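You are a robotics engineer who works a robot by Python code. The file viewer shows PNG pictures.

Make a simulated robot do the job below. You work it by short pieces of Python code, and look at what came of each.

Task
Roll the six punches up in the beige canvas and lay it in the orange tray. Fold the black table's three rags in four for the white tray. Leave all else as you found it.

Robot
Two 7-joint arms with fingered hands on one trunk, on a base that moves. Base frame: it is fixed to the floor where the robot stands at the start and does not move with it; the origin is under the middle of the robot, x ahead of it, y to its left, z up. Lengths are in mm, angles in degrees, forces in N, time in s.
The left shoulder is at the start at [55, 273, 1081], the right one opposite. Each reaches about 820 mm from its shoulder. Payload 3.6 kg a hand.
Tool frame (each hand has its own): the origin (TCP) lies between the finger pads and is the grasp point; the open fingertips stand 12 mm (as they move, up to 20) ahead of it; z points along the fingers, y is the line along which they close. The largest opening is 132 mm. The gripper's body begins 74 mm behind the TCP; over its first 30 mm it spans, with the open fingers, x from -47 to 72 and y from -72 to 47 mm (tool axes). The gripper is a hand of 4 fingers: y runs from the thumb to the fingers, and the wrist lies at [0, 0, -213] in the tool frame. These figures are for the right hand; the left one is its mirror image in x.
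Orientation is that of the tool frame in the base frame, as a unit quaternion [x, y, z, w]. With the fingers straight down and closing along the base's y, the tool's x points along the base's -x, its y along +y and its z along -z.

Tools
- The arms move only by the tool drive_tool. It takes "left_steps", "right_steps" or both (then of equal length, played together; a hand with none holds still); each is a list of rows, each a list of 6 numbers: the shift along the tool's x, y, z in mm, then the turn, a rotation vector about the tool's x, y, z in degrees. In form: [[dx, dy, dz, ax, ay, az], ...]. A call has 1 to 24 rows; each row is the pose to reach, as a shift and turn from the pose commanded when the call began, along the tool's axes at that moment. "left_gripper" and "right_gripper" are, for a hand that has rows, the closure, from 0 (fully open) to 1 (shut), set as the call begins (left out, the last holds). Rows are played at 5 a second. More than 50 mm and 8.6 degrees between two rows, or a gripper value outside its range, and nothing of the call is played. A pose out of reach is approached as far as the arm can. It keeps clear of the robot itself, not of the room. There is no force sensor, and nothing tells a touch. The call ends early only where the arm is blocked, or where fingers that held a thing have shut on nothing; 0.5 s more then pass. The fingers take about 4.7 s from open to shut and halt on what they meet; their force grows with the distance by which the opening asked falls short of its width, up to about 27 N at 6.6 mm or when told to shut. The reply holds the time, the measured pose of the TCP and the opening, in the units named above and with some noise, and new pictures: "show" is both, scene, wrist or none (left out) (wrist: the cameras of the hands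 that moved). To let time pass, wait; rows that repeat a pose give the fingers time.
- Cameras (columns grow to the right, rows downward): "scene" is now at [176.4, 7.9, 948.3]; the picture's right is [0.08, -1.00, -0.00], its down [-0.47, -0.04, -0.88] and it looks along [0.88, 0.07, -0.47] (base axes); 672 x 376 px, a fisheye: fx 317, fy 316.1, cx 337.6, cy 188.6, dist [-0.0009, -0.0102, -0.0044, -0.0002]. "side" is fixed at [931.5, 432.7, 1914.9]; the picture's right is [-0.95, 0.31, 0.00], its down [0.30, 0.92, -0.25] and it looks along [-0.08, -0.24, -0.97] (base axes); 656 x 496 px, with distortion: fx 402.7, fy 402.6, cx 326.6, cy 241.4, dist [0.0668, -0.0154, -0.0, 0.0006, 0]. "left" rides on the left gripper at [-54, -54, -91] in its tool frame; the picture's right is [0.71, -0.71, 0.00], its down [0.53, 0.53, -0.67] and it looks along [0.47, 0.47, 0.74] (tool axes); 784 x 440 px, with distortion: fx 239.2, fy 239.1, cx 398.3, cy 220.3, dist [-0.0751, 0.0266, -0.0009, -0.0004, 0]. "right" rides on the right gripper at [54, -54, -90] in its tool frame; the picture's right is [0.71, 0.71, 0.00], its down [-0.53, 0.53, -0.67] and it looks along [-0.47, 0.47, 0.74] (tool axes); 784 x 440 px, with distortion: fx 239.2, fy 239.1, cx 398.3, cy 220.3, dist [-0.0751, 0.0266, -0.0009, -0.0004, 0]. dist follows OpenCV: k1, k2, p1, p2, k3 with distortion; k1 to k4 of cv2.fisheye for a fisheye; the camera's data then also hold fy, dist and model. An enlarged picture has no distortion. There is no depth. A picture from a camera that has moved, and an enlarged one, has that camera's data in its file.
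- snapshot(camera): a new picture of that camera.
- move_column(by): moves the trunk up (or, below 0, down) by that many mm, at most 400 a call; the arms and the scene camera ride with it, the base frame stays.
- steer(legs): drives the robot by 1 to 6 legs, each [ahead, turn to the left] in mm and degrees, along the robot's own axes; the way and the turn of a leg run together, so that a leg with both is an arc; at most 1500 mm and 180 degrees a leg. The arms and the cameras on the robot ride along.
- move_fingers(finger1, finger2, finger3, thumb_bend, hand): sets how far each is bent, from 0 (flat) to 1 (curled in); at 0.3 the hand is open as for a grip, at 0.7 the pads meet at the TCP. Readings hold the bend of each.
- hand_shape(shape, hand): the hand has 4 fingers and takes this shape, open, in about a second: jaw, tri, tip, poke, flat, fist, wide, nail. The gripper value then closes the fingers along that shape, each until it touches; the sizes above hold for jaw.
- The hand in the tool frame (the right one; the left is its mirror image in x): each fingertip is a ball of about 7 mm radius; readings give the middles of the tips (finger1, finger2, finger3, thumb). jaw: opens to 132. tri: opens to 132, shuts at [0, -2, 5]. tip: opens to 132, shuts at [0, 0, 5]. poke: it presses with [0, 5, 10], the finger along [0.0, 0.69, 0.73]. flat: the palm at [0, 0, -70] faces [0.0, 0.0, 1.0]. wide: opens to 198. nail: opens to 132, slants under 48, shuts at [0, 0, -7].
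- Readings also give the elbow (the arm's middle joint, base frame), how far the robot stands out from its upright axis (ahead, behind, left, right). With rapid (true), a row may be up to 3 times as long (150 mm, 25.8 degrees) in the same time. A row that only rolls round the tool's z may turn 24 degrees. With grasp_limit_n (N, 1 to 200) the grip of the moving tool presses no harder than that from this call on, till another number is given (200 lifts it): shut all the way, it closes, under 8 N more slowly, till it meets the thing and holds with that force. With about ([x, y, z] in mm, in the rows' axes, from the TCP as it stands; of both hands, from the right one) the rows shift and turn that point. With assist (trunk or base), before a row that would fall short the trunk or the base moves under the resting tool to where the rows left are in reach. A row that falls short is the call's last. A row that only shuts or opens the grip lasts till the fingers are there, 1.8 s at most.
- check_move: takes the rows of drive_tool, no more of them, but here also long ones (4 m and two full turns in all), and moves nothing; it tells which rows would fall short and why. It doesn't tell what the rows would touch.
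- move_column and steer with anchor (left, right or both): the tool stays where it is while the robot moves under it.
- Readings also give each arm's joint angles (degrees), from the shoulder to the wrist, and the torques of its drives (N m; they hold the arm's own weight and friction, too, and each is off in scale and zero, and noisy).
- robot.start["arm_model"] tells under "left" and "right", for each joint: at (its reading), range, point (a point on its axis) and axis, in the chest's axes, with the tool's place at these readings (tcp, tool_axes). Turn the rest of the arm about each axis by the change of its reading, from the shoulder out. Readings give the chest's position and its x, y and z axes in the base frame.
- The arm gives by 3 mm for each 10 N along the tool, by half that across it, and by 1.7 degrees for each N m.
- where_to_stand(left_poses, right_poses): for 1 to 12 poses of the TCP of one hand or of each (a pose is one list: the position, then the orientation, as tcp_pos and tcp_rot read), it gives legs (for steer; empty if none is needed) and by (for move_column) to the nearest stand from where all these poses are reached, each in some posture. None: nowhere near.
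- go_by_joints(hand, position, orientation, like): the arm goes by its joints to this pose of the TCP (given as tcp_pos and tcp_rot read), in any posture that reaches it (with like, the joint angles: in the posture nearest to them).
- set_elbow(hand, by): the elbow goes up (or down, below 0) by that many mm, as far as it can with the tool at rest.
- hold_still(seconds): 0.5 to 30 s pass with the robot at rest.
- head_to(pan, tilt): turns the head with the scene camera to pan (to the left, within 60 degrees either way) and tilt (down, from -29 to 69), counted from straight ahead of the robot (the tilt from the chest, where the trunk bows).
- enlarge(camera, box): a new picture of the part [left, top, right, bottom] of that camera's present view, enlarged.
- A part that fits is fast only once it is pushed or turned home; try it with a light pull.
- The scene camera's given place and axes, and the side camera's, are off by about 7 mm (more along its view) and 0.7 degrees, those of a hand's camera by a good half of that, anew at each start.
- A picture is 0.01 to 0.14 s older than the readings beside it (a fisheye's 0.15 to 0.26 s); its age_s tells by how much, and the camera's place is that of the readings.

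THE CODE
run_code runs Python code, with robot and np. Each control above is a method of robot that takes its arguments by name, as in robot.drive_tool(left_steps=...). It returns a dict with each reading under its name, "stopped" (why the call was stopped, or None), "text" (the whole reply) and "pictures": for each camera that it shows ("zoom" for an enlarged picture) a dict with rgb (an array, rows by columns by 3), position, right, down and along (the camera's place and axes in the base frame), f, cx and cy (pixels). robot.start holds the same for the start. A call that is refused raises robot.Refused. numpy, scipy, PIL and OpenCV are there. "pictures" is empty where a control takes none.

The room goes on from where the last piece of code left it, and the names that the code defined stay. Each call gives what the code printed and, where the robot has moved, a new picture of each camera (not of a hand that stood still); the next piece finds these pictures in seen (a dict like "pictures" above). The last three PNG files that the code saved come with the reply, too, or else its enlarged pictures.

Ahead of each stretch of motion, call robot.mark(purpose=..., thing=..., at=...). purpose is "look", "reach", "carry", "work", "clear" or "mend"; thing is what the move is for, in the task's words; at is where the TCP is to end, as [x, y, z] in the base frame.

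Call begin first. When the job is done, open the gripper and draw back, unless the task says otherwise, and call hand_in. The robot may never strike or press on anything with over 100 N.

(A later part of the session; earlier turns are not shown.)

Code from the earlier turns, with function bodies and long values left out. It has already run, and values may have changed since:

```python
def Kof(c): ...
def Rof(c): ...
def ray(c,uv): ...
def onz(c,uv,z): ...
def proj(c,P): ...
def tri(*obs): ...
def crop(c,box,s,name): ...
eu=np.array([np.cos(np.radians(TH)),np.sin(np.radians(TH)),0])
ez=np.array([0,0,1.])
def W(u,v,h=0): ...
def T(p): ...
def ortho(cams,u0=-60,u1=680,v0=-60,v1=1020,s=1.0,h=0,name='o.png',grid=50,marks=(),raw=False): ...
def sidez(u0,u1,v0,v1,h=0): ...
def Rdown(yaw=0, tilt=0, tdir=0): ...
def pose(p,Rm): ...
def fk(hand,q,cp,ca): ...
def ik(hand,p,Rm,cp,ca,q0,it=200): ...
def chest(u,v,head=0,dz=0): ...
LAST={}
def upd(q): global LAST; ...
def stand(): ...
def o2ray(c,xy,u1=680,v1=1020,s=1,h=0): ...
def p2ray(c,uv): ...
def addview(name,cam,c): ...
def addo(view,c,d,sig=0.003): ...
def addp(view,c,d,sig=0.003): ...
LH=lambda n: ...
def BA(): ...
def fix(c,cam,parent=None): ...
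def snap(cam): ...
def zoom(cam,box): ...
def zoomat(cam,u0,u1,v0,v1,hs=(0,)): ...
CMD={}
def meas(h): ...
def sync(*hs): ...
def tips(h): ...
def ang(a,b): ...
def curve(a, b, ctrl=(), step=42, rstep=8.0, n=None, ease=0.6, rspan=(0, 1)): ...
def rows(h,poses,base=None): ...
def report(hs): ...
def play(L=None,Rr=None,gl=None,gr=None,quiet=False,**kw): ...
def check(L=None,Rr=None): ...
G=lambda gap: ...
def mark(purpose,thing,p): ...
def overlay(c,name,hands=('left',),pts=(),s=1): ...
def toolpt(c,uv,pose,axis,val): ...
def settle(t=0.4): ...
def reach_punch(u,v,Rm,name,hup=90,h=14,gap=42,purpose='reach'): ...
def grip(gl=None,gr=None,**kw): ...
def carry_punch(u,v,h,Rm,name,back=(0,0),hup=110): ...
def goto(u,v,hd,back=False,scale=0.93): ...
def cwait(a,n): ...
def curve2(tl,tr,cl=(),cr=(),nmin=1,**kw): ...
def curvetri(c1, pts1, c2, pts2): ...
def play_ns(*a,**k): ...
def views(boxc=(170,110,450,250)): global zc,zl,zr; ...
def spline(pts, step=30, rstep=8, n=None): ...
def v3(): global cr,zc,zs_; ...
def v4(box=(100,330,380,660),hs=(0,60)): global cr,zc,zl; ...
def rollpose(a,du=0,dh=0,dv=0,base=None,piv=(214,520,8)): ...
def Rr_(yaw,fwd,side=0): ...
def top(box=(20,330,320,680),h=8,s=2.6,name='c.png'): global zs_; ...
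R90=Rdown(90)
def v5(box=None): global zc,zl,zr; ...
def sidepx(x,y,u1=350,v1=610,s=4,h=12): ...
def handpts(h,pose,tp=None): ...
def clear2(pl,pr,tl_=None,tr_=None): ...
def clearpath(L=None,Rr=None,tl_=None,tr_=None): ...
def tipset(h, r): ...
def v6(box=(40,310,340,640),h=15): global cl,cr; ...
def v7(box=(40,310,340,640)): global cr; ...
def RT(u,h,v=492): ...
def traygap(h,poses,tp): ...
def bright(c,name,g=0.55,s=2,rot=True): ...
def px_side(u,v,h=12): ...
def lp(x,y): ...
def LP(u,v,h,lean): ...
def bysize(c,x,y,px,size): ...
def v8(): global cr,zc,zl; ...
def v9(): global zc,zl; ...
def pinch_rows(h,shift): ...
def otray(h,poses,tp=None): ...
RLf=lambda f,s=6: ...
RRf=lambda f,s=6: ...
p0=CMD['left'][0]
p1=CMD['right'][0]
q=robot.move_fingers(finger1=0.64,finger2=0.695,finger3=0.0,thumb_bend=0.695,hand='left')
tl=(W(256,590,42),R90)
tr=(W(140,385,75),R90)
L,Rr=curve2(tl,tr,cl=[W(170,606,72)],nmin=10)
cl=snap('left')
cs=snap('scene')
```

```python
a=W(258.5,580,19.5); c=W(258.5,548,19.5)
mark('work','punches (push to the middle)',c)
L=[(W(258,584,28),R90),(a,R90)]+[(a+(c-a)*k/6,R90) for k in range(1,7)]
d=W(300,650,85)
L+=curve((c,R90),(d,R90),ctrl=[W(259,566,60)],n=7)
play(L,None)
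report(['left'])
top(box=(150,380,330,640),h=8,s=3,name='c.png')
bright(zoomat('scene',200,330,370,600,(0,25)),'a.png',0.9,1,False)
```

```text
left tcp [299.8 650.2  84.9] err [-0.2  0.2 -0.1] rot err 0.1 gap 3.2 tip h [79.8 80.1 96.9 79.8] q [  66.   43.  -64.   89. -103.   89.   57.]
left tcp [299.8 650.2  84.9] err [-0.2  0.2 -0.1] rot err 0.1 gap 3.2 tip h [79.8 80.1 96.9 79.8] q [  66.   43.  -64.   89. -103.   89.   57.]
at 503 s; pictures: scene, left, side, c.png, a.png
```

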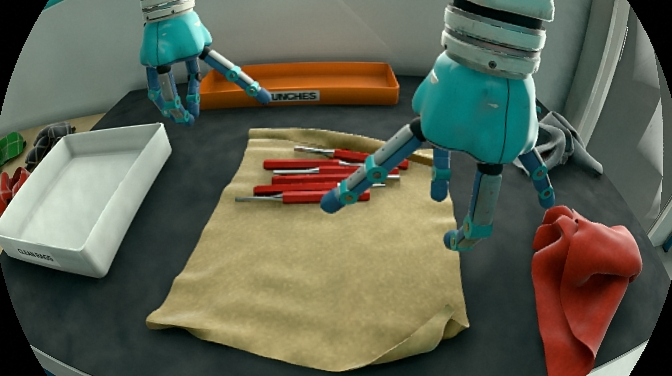

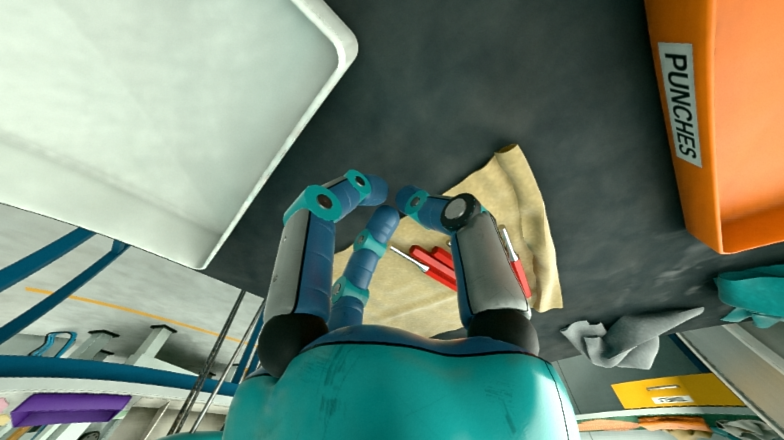

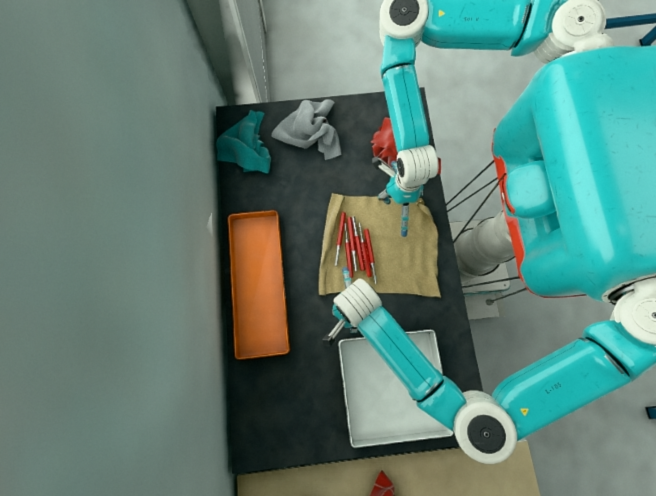

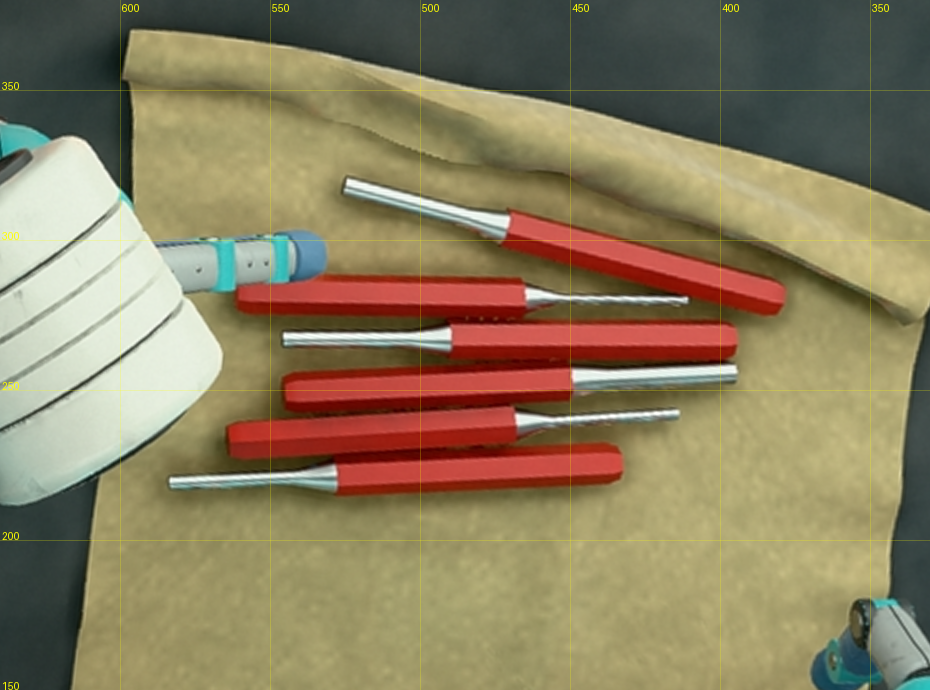

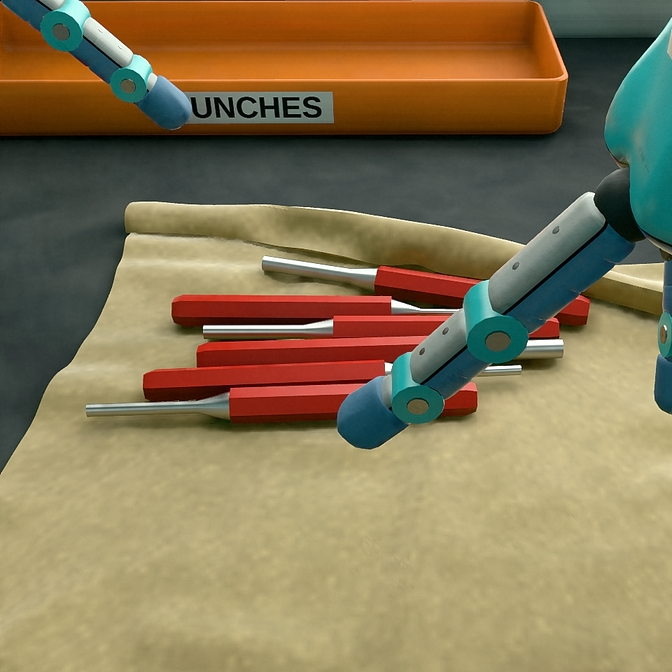

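```python
a=W(279,576,19.5); c=W(279,548,19.5)
mark('work','punches (push to the middle)',c)
L=curve(CMD['left'],(a,R90),ctrl=[W(280,590,55)],n=6)+[(a+(c-a)*k/5,R90) for k in range(1,6)]
d=W(335,690,110)
L+=curve((c,R90),(d,R90),ctrl=[W(280,566,65)],n=7)
play(L,None)
q=robot.hand_shape(shape='tip',hand='left'); upd(q)
tr=(W(212,497,62),R90)
mark('reach','punch (nearest)',tr[0])
Rr=curve(CMD['right'],tr,n=7)
L=[CMD['left']]*7
print(clearpath(L,Rr))
play(L,Rr,G(50),G(30))
report(['left','right'])
top(box=(150,380,330,640),h=8,s=3,name='c.png')
cr=snap('right'); ortho([cr],190,330,380,600,4.5,11,'b.png',10)
```

```text
left tcp [335.2 690.8 109.9] err [ 0.2  0.8 -0.1] rot err 0.2 gap 3.2 tip h [104.8 105.1 122.  104.8] q [  69.   45.  -63.   81. -100.   90.   48.]
[199, 184, 167, 151, 135, 120, 104]
left tcp [334.9 690.4 110.1] err [-0.1  0.4  0.1] rot err 0.2 gap 49.6 tip h [117.7 104.8 119.8 105.1] q [  69.   45.  -63.   81. -100.   90.   48.]
right tcp [212.1 497.1  60.1] err [ 0.1  0.1 -1.9] rot err 0.3 gap 29.2 tip h [70.4 54.6 70.4 53.9] q [ 84.  13. -85.  80. -96.  77.  84.]
left tcp [334.9 690.4 110.1] err [-0.1  0.4  0.1] rot err 0.2 gap 49.6 tip h [117.7 104.8 119.8 105.1] q [  69.   45.  -63.   81. -100.   90.   48.]
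right tcp [212.1 497.1  60.1] err [ 0.1  0.1 -1.9] rot err 0.3 gap 29.2 tip h [70.4 54.6 70.4 53.9] q [ 84.  13. -85.  80. -96.  77.  84.]
at 510 s; pictures: scene, right, left, side, c.png, b.png
```

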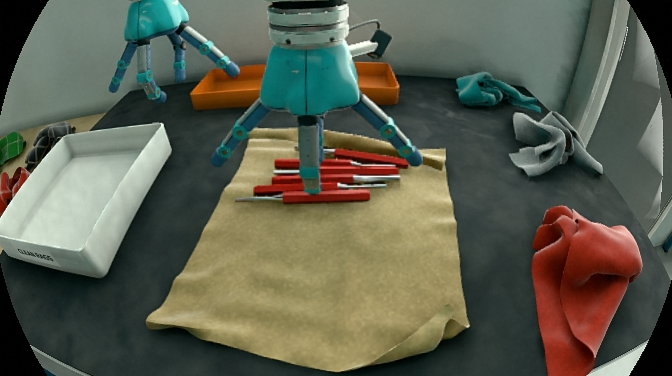

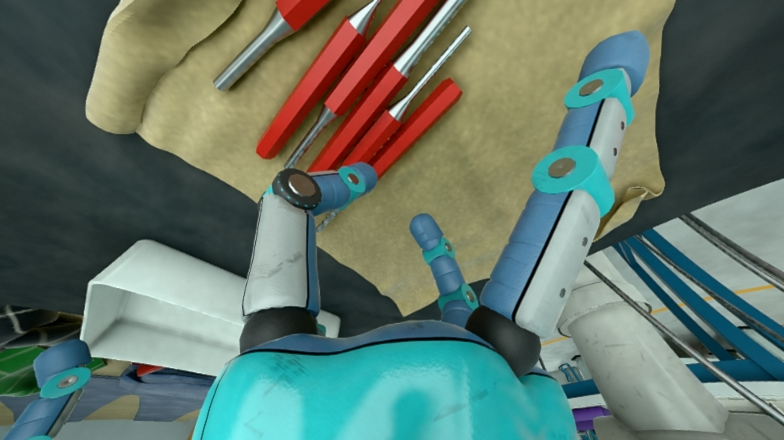

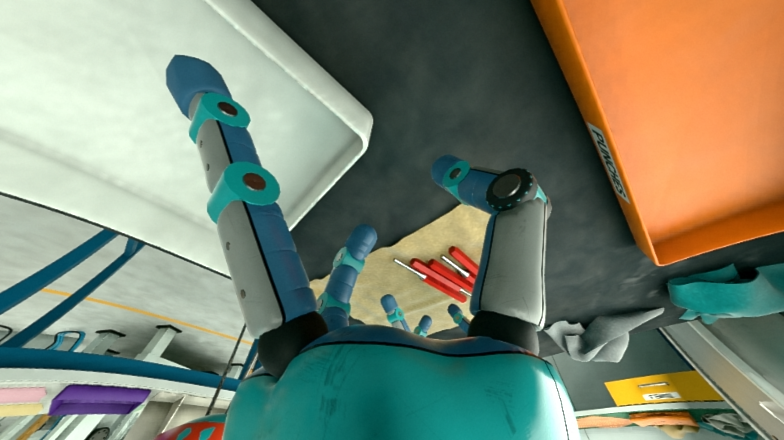

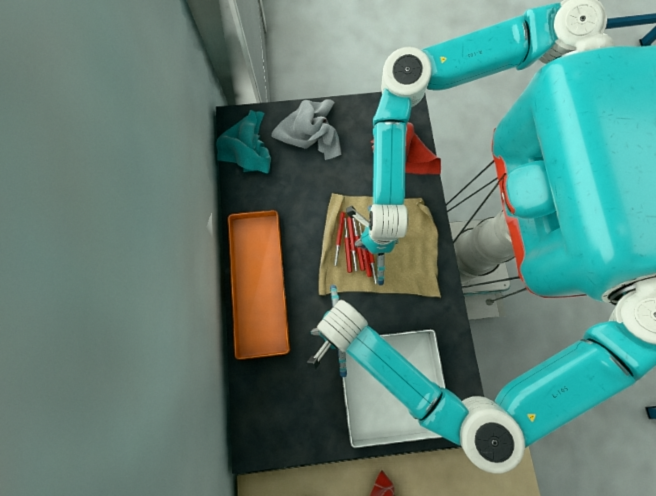

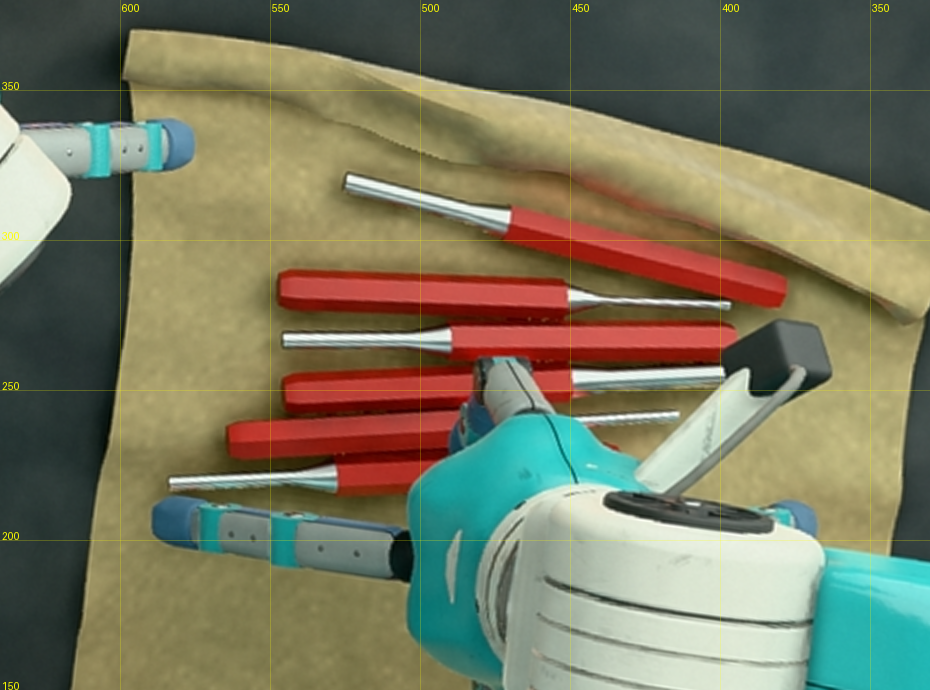

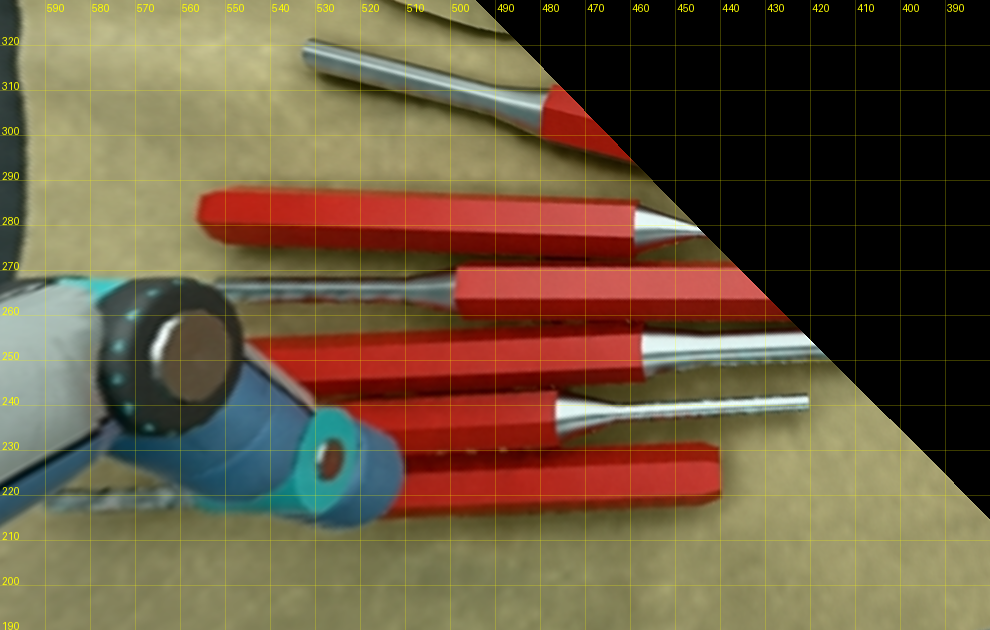

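```python
g=W(208,454,20)
mark('reach','punch (nearest)',g)
Rr=curve(CMD['right'],(W(217.5,454,27.5),R90),ctrl=[W(217.5,456,55)],n=6)
Rr+=[(W(217.3,454,27),R90),(W(214.5,454,26.5),R90),(W(211.5,454,24.5),R90),(W(209,454,22),R90),(g,R90)]
play(None,Rr)
play(None,[(g,R90)]*5,None,1.0,grasp_limit_n=15)
report(['right']); print(LAST['right_fingertips'])
bright(zoom('right',[240,120,470,280]),'b.png',0.8,1,False)
bright(zoomat('scene',190,300,370,600,(0,35)),'a.png',0.9,1,False)
```

```text
right tcp [209.4 454.3  21.2] err [1.4 0.3 1.2] rot err 0.7 gap 30.0 tip h [31.4 15.6 31.6 16.5] q [  79.   19.  -88.   86. -100.   73.   84.]
right tcp [208.6 454.8  20.8] err [0.6 0.8 0.8] rot err 0.7 gap 15.6 tip h [17.4 18.6 21.  17.1] q [  79.   19.  -88.   86. -100.   73.   84.]
right tcp [208.6 454.8  20.8] err [0.6 0.8 0.8] rot err 0.7 gap 15.6 tip h [17.4 18.6 21.  17.1] q [  79.   19.  -88.   86. -100.   73.   84.]
[[79.1, 0.4, 3.0], [-0.4, 1.1, 2.2], [-82.4, 0.2, 0.2], [-0.3, -19.5, 3.9]]
at 515 s; pictures: scene, right, side, b.png, a.png
```

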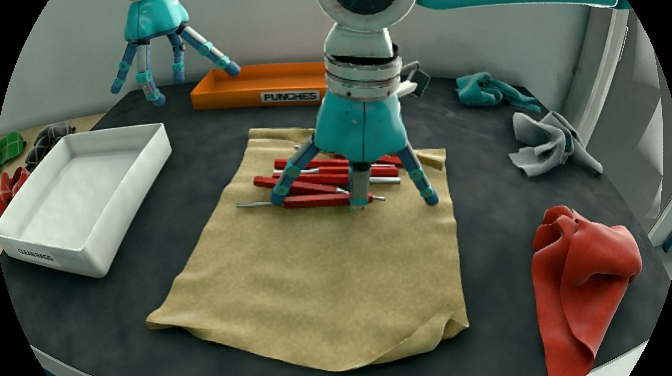

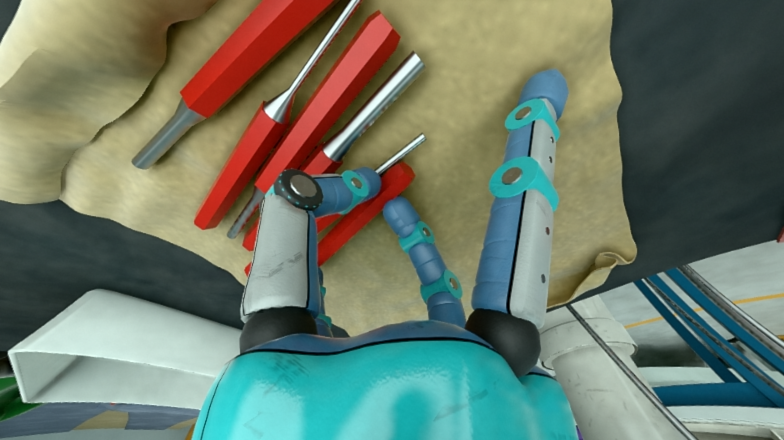

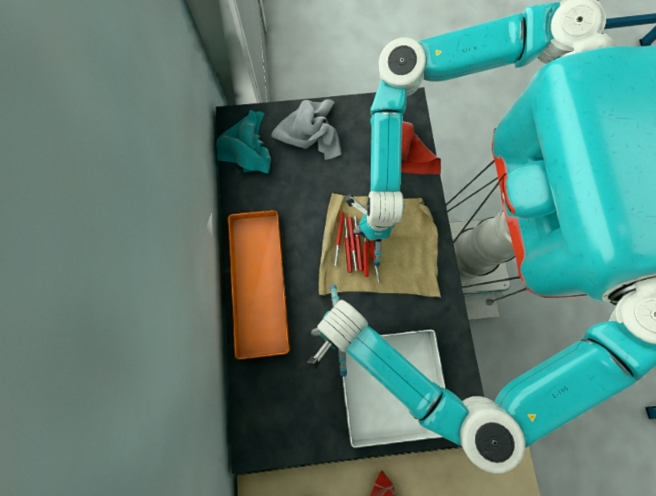

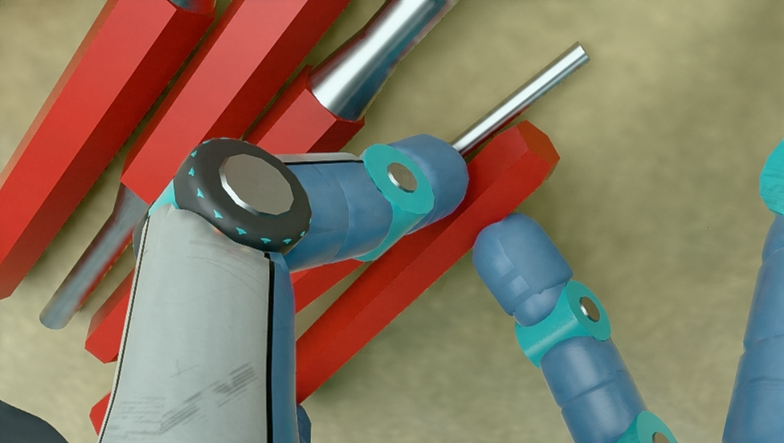

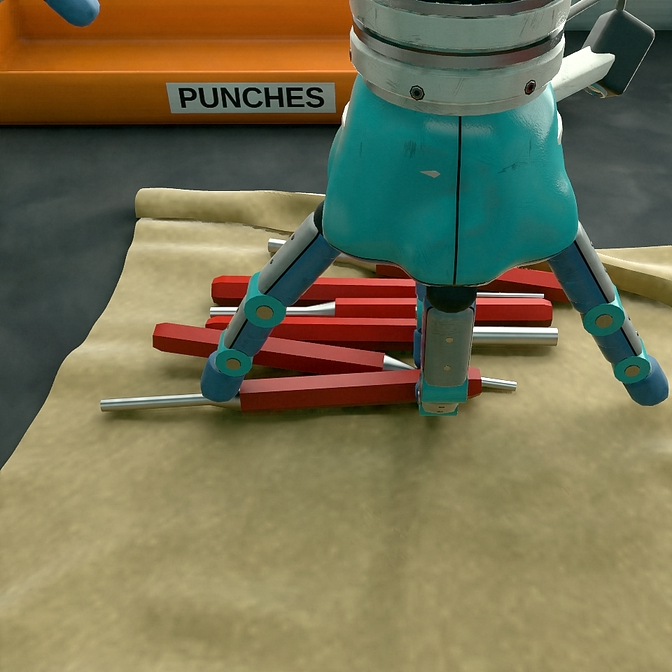

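```python
mark('carry','punch (onto the bundle)',g+22*ez)
play(None,[(g+k*ez,R90) for k in (3,7,12,17,22)])
report(['right']); print(LAST['right_fingertips'])
bright(zoom('right',[240,120,470,280]),'b.png',0.8,1,False)
bright(zoomat('scene',190,300,370,600,(0,35)),'a.png',0.9,1,False)
```

```text
STOPPED: stopped in row 5 (right hand): the held thing left the tool; the commanded pose is now the measured one
right tcp [208.  454.4  38.7] err [-0.   0.4 -3.3] rot err 0.4 gap 0.0 tip h [45.3 33.4 47.3 33.6] q [ 80.  20. -87.  88. -99.  75.  84.]
t: 516.4
left_tcp_pos: [889.1, 414.6, 956.2]
left_tcp_rot: [-0.631, 0.776, -0.001, 0.001]
left_finger_gap: 50.0
left_shape: tip
left_bend: [0.08, 0.55, 0.05, 0.54]
left_fingertips: [[-92.6, -0.1, -7.1], [0.2, 30.6, 4.6], [95.8, -0.6, -9.5], [0.1, -31.4, 5.2]]
left_joint angles: [69.0, 45.3, -62.8, 81.1, -100.2, 89.9, 48.1]
left_joint torques: [19.49, 6.65, 6.62, 0.82, -0.09, -0.04, 0.14]
left_elbow: [718.0, 650.2, 1177.0]
right_tcp_pos: [716.2, 209.8, 884.7]
right_tcp_rot: [-0.628, 0.778, -0.001, 0.002]
right_finger_gap: 0.0
right_shape: tip
right_bend: [0.07, 0.72, 0.06, 0.68]
right_fingertip
Traceback (most recent call last):
  File "code221", line 3, in <module>
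    play(None,[(g+k*ez,R90) for k in (3,7,12,17,22)])
    ~~~~^^^^^^^^^^^^^^^^^^^^^^^^^^^^^^^^^^^^^^^^^^^^^
  File "code12", line 59, in play
    report(tr);print(q['text'][:600]);sync(*tr);raise RuntimeError('stopped: '+str(q['stopped']))
                                                ^^^^^^^^^^^^^^^^^^^^^^^^^^^^^^^^^^^^^^^^^^^^^^^^^
RuntimeError: stopped: stopped in row 5 (right hand): the held thing left the tool; the commanded pose is now the measured one
at 516 s; pictures: scene, right, side
```

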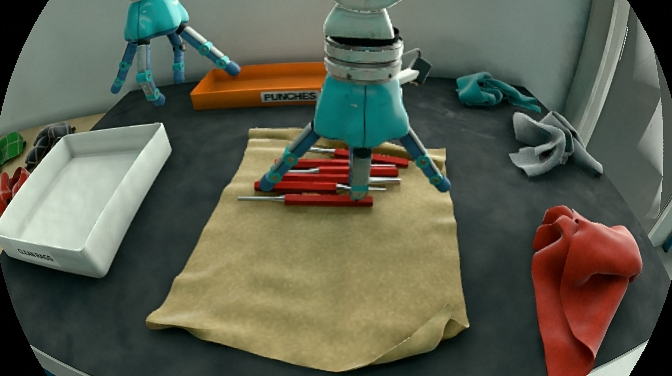

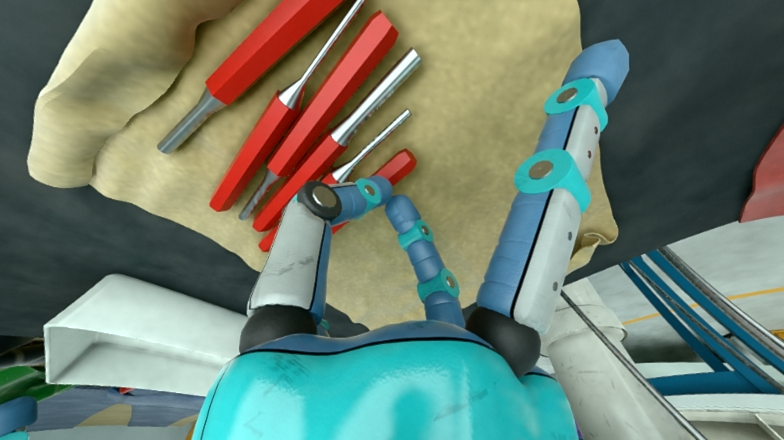

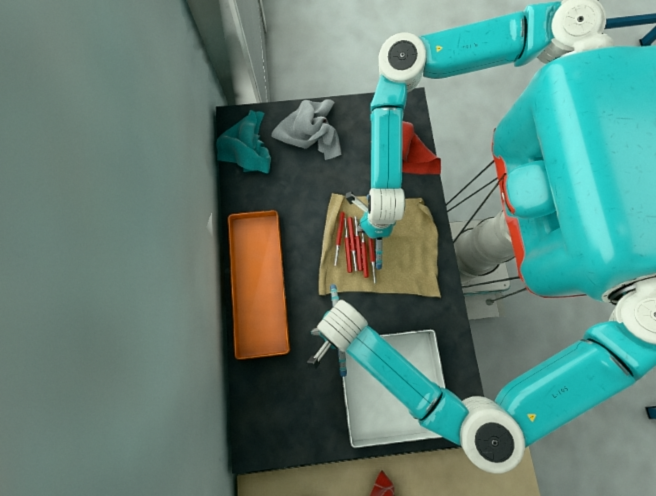

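```python
top(box=(170,340,370,610),h=8,s=4,name='c.png')
cr=snap('right'); ortho([cr],170,300,390,560,5.5,11,'b.png',10)
bright(zoomat('scene',190,300,370,600,(0,35)),'a.png',0.9,1,False)
```

```text
at 516 s; pictures: c.png, b.png, a.png
```

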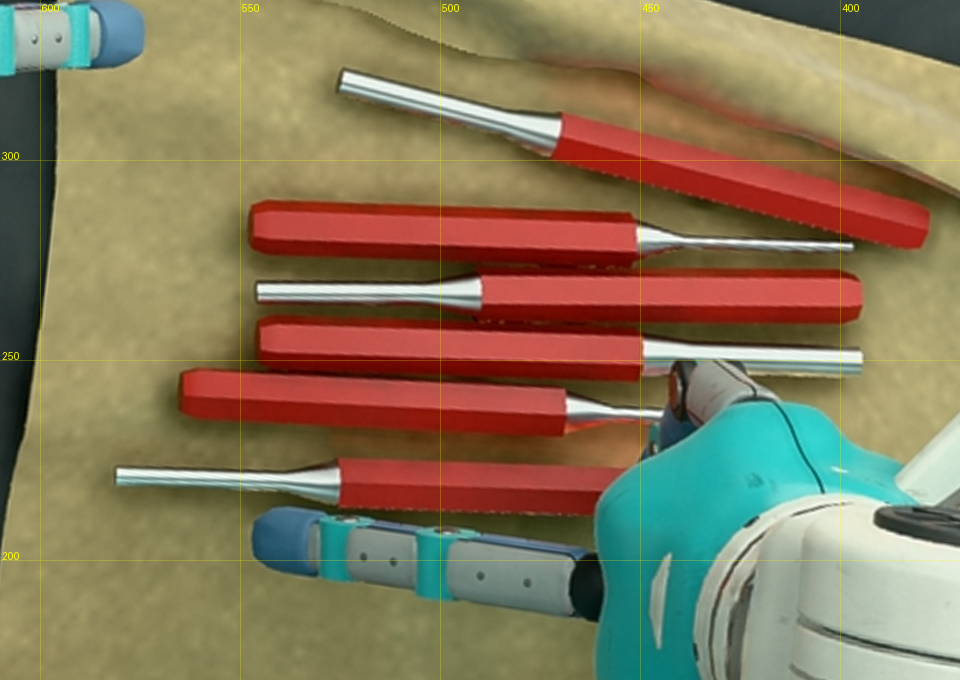

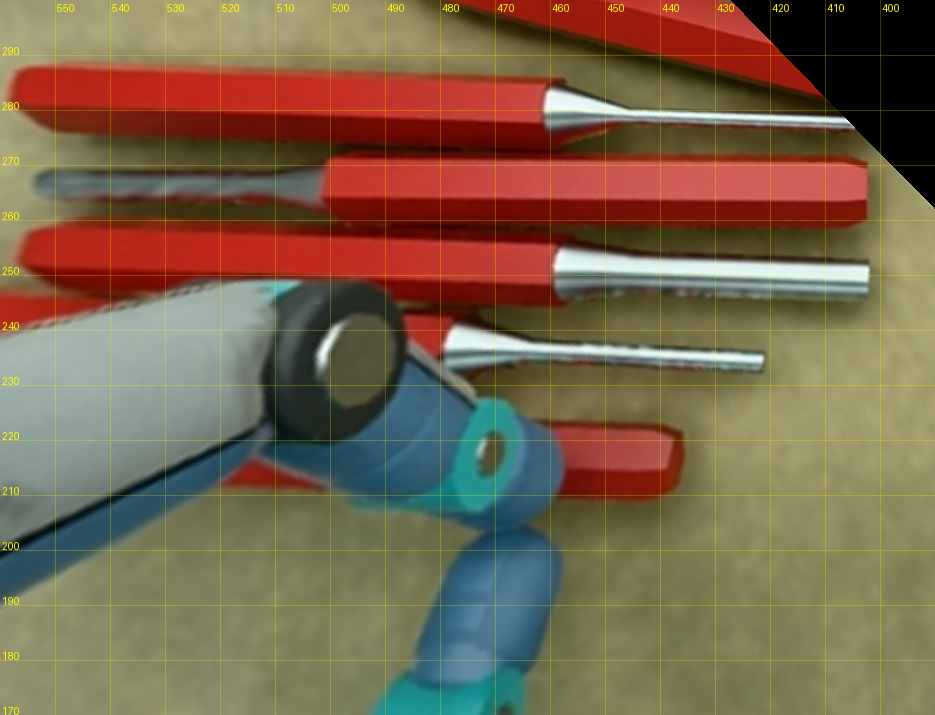

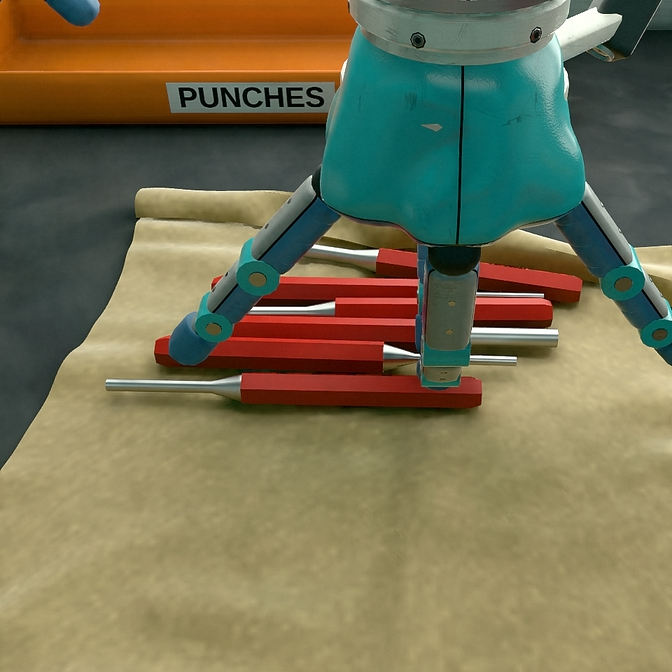

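```python
sync('right')
g=W(188,494,19)
mark('mend','punch (nearest)',g)
Rr=curve(CMD['right'],(W(205.5,494,33),R90),ctrl=[W(206,478,46)],n=7)
Rr+=[(W(205.5,494,27),R90),(W(203,494,26),R90),(W(199,494,25),R90),(W(195,494,23.5),R90),(W(191,494,21),R90),(g,R90),(g,R90)]
play(None,Rr,None,G(30))
report(['right'])
bright(zoom('right',[240,120,470,280]),'b.png',0.8,1,False)
```

```text
right tcp [188.7 494.   19. ] err [0.7 0.  0. ] rot err 0.2 gap 31.2 tip h [26.  13.9 28.7 13.5] q [  80.   12.  -88.   83. -101.   74.   88.]
right tcp [188.7 494.   19. ] err [0.7 0.  0. ] rot err 0.2 gap 31.2 tip h [26.  13.9 28.7 13.5] q [  80.   12.  -88.   83. -101.   74.   88.]
at 520 s; pictures: scene, right, side, b.png
```

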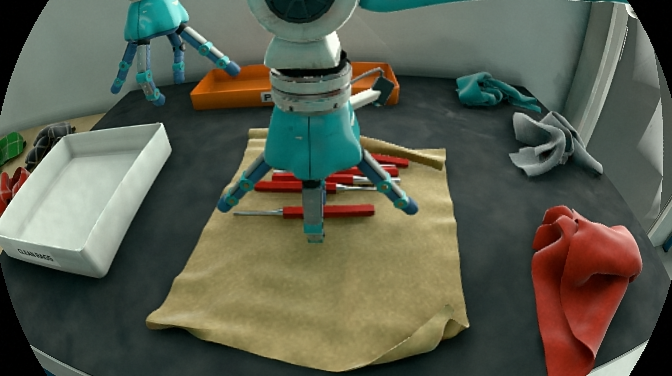

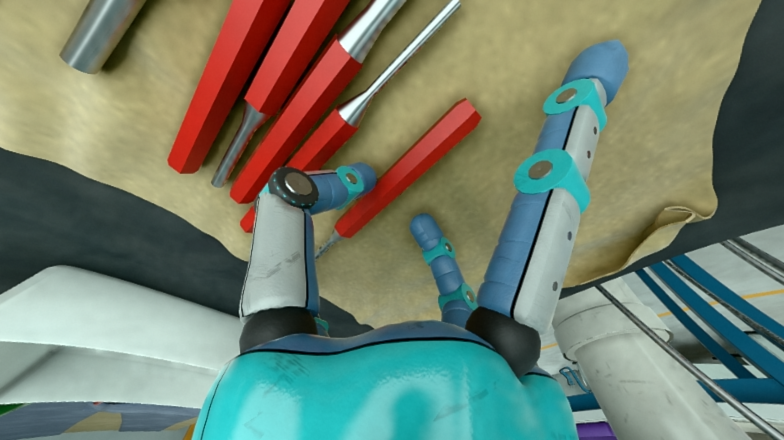

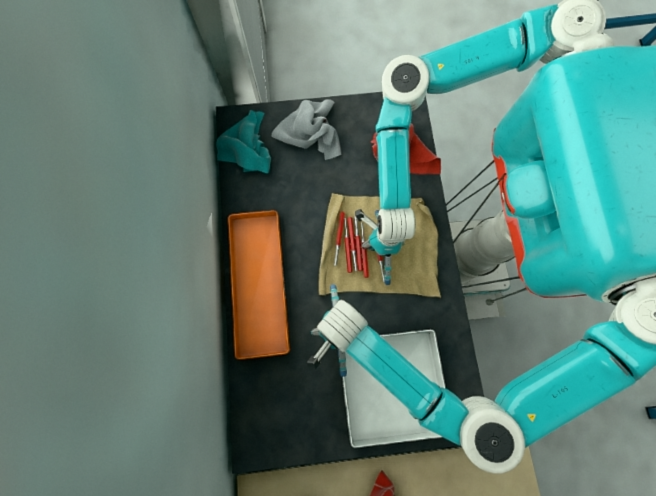

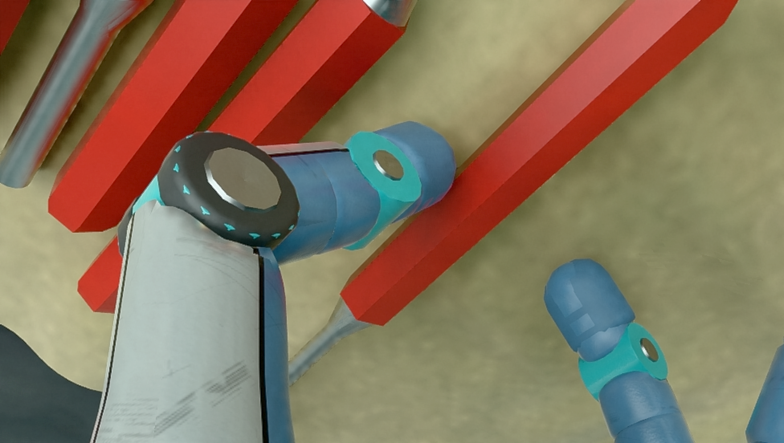

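```python
g=W(190,494,17.6)
play(None,[(g,R90)]*5,None,1.0,grasp_limit_n=15)
print(LAST['right_fingertips'])
mark('carry','punch (onto the bundle)',W(273,459,31))
play(None,[(g+k*ez,R90) for k in (4,11,19,27)])
report(['right']); print(LAST['right_fingertips'])
cr=snap('right'); ortho([cr],150,300,390,600,4.5,38,'b.png',10)
bright(zoomat('scene',170,300,370,600,(0,45)),'a.png',0.9,1,False)
top(box=(150,340,370,610),h=34,s=4,name='c.png')
```

```text
right tcp [188.5 493.9  20.3] err [-1.5 -0.1  2.7] rot err 0.2 gap 8.8 tip h [27.3 12.3 30.  15.6] q [  80.   12.  -88.   83. -100.   74.   87.]
[[94.1, 0.0, -7.0], [-0.7, 4.5, 8.0], [-95.6, 0.0, -9.7], [-0.5, -20.0, 4.7]]
right tcp [189.9 493.6  44.5] err [-0.1 -0.4 -0.1] rot err 0.2 gap 9.6 tip h [44.3 39.1 42.3 39.1] q [ 82.  14. -86.  85. -98.  76.  88.]
right tcp [189.9 493.6  44.5] err [-0.1 -0.4 -0.1] rot err 0.2 gap 9.6 tip h [44.3 39.1 42.3 39.1] q [ 82.  14. -86.  85. -98.  76.  88.]
[[80.9, 0.4, 0.2], [-0.3, 2.8, 5.4], [-78.0, -0.1, 2.2], [-0.3, -19.3, 5.4]]
at 527 s; pictures: scene, right, side, b.png, a.png, c.png
```

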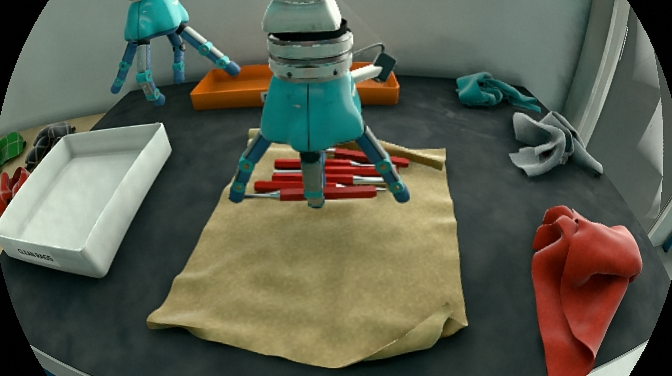

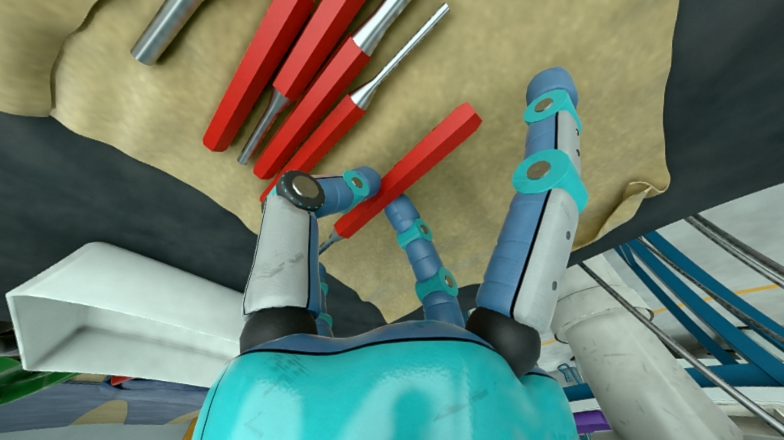

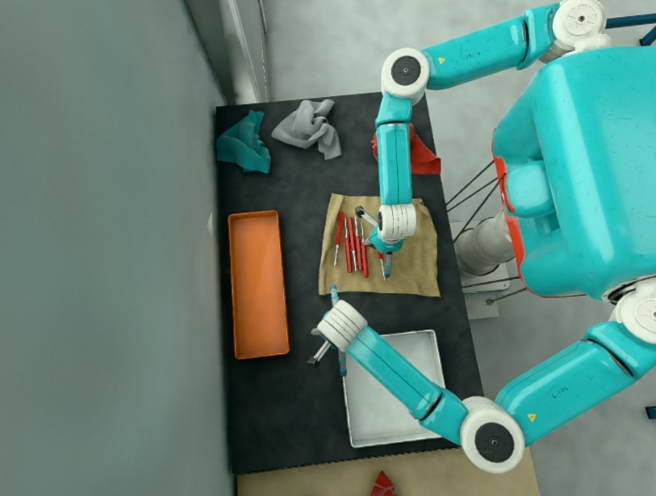

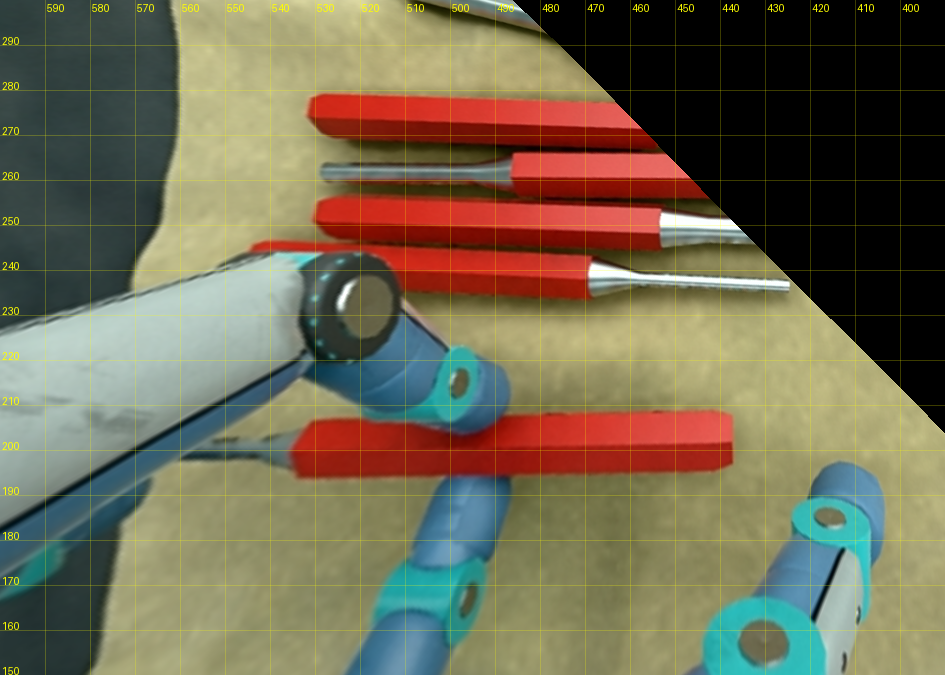

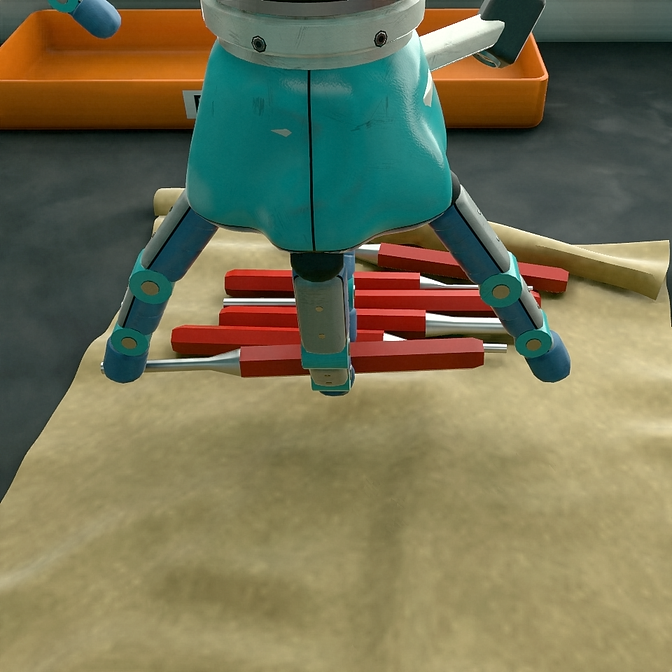

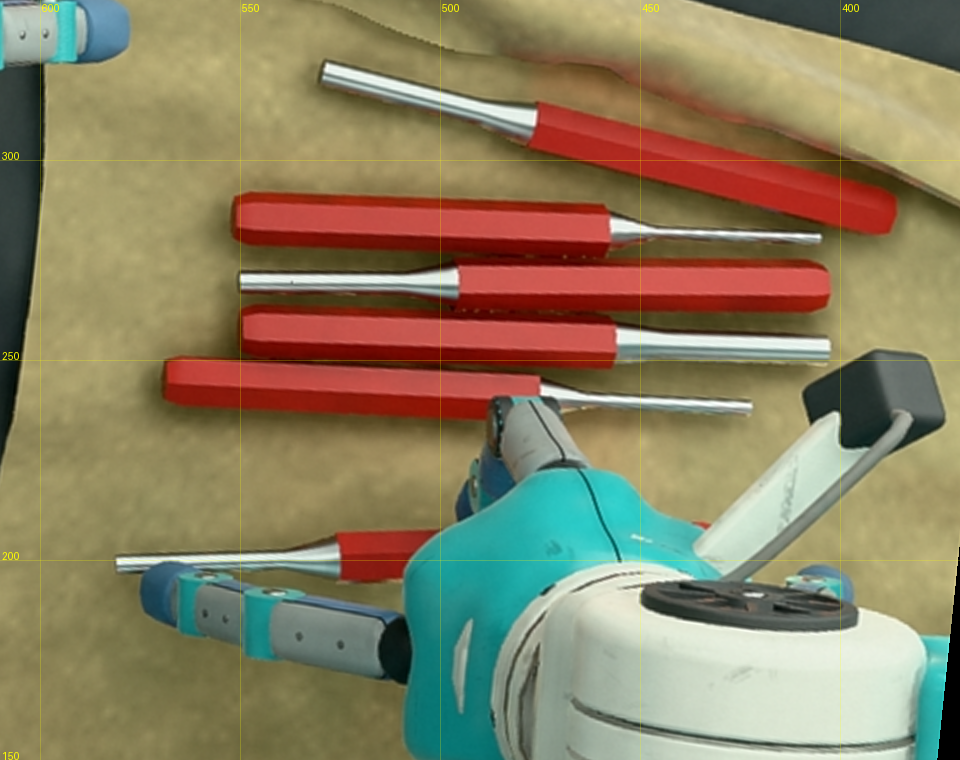

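```python
Rp=Rdown(87,0,0); t=W(250.3,458,30.8)
mark('carry','punch (onto the bundle)',t)
Rr=curve(CMD['right'],(t+5*ez,Rp),ctrl=[W(245,461,52)],n=7)+[(t+2*ez,Rp),(t,Rp),(t,Rp)]
play(None,Rr)
mark('clear','punch',W(262,400,85))
play(None,[(t,Rp)]*3+[(t+8*ez,Rp),(t+24*ez,Rp)],None,G(34),grasp_limit_n=200)
tr=(W(275,345,75),R90); tl=(W(241,596,45),R90)
L,Rr=curve2(tl,tr,cl=[W(270,630,90)],cr=[W(255,440,80)],nmin=10)
print(clearpath(L,Rr))
mark('reach','punch (handle end)',tl[0])
play(L,Rr,G(4),G(40))
report(['left','right'])
top(box=(150,380,310,610),h=10,s=3.2,name='c.png')
bright(zoomat('scene',200,330,370,600,(0,35)),'a.png',0.9,1,False)
```

```text
right tcp [250.5 458.3  31.2] err [0.2 0.3 0.4] rot err 0.2 gap 9.6 tip h [26.9 26.8 27.2 25.7] q [ 80.  17. -86.  75. -97.  75.  78.]
right tcp [250.7 458.2  54.8] err [0.4 0.2 0. ] rot err 0.2 gap 34.4 tip h [63.9 50.2 64.  49.7] q [ 82.  18. -84.  77. -95.  77.  78.]
[75, 63, 52, 42, 35, 33, 35, 41, 49, 59]
left tcp [240.9 596.3  44.8] err [-0.1  0.3 -0.2] rot err 0.1 gap 3.6 tip h [50.2 40.  51.9 39.6] q [  63.   38.  -68.   98. -109.   87.   71.]
right tcp [275.7 344.9  74.8] err [ 0.7 -0.1 -0.2] rot err 0.3 gap 40.8 tip h [84.5 70.3 83.4 69.4] q [ 80.  36. -84.  88. -94.  77.  68.]
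left tcp [240.9 596.3  44.8] err [-0.1  0.3 -0.2] rot err 0.1 gap 3.6 tip h [50.2 40.  51.9 39.6] q [  63.   38.  -68.   98. -109.   87.   71.]
right tcp [275.7 344.9  74.8] err [ 0.7 -0.1 -0.2] rot err 0.3 gap 40.8 tip h [84.5 70.3 83.4 69.4] q [ 80.  36. -84.  88. -94.  77.  68.]
at 534 s; pictures: scene, right, left, side, c.png, a.png
```

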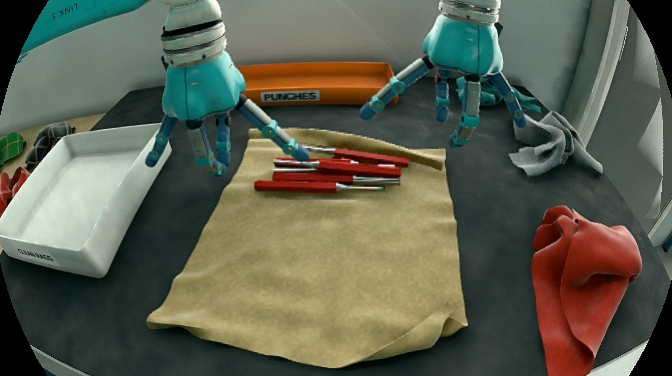

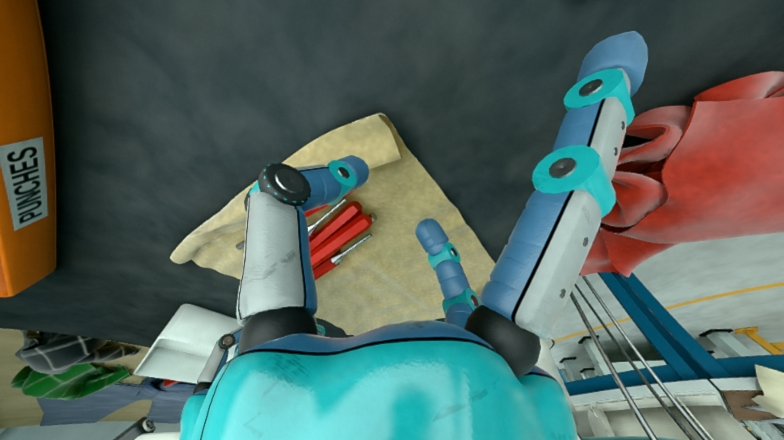

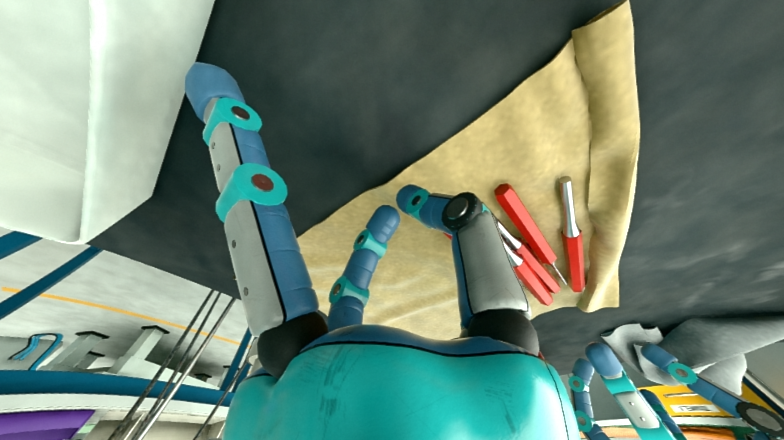

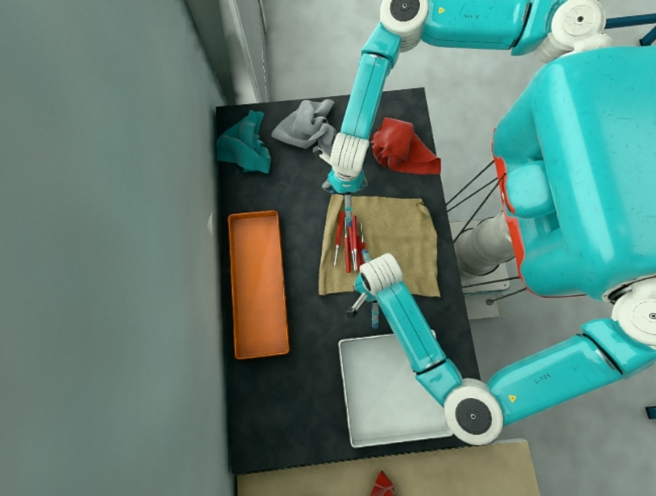

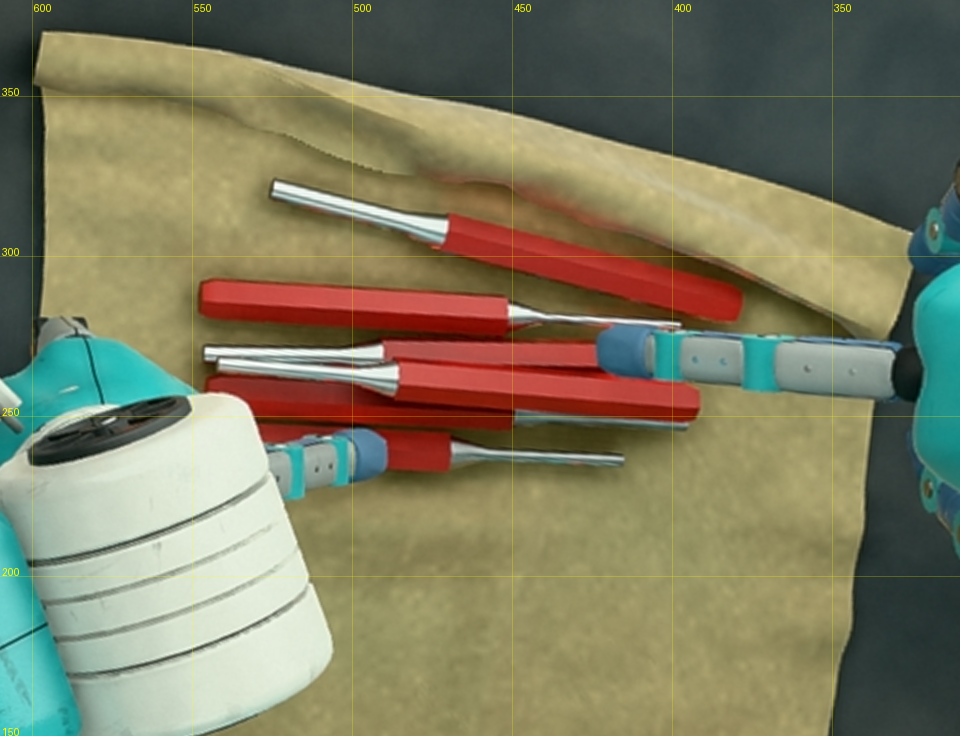

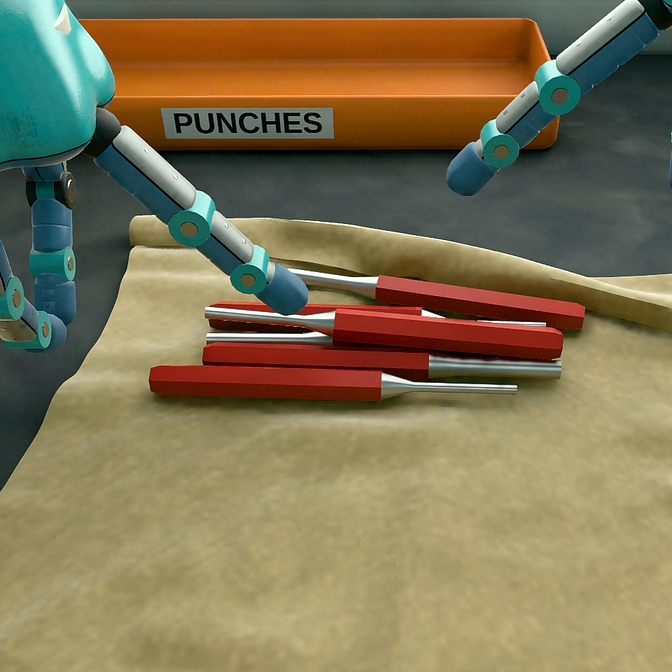

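```python
a=W(229.5,577,19.7); c=W(228.5,549,19.7)
mark('work','punch (push flush)',c)
L=curve(CMD['left'],(a,R90),ctrl=[W(231,586,30)],n=4)+[(a+(c-a)*k/5,R90) for k in range(1,6)]
play(L,None)
d=W(335,600,70)
mark('reach','beige canvas (far left corner)',d)
L=curve((c,R90),(d,R90),ctrl=[W(232,575,55),W(290,598,75)],n=8)
play(L,None,G(44),None)
report(['left'])
top(box=(180,400,300,630),h=10,s=3,name='c.png')
bright(zoomat('left',320,385,560,620,(0,25)),'a.png',0.8,1,False)
bright(zoomat('right',265,335,310,380,(0,20)),'b.png',0.8,1,False)
```

```text
left tcp [228.5 549.7  19.7] err [-0.   0.7  0. ] rot err 0.1 gap 3.6 tip h [23.9 14.9 24.6 14.1] q [  63.   30.  -71.   94. -112.   86.   75.]
left tcp [334.5 600.6  70.3] err [-0.5  0.6  0.3] rot err 0.0 gap 44.0 tip h [74.5 65.5 75.2 65.9] q [  70.   31.  -66.   73. -104.   87.   54.]
left tcp [334.5 600.6  70.3] err [-0.5  0.6  0.3] rot err 0.0 gap 44.0 tip h [74.5 65.5 75.2 65.9] q [  70.   31.  -66.   73. -104.   87.   54.]
at 538 s; pictures: scene, left, side, c.png, a.png, b.png
```

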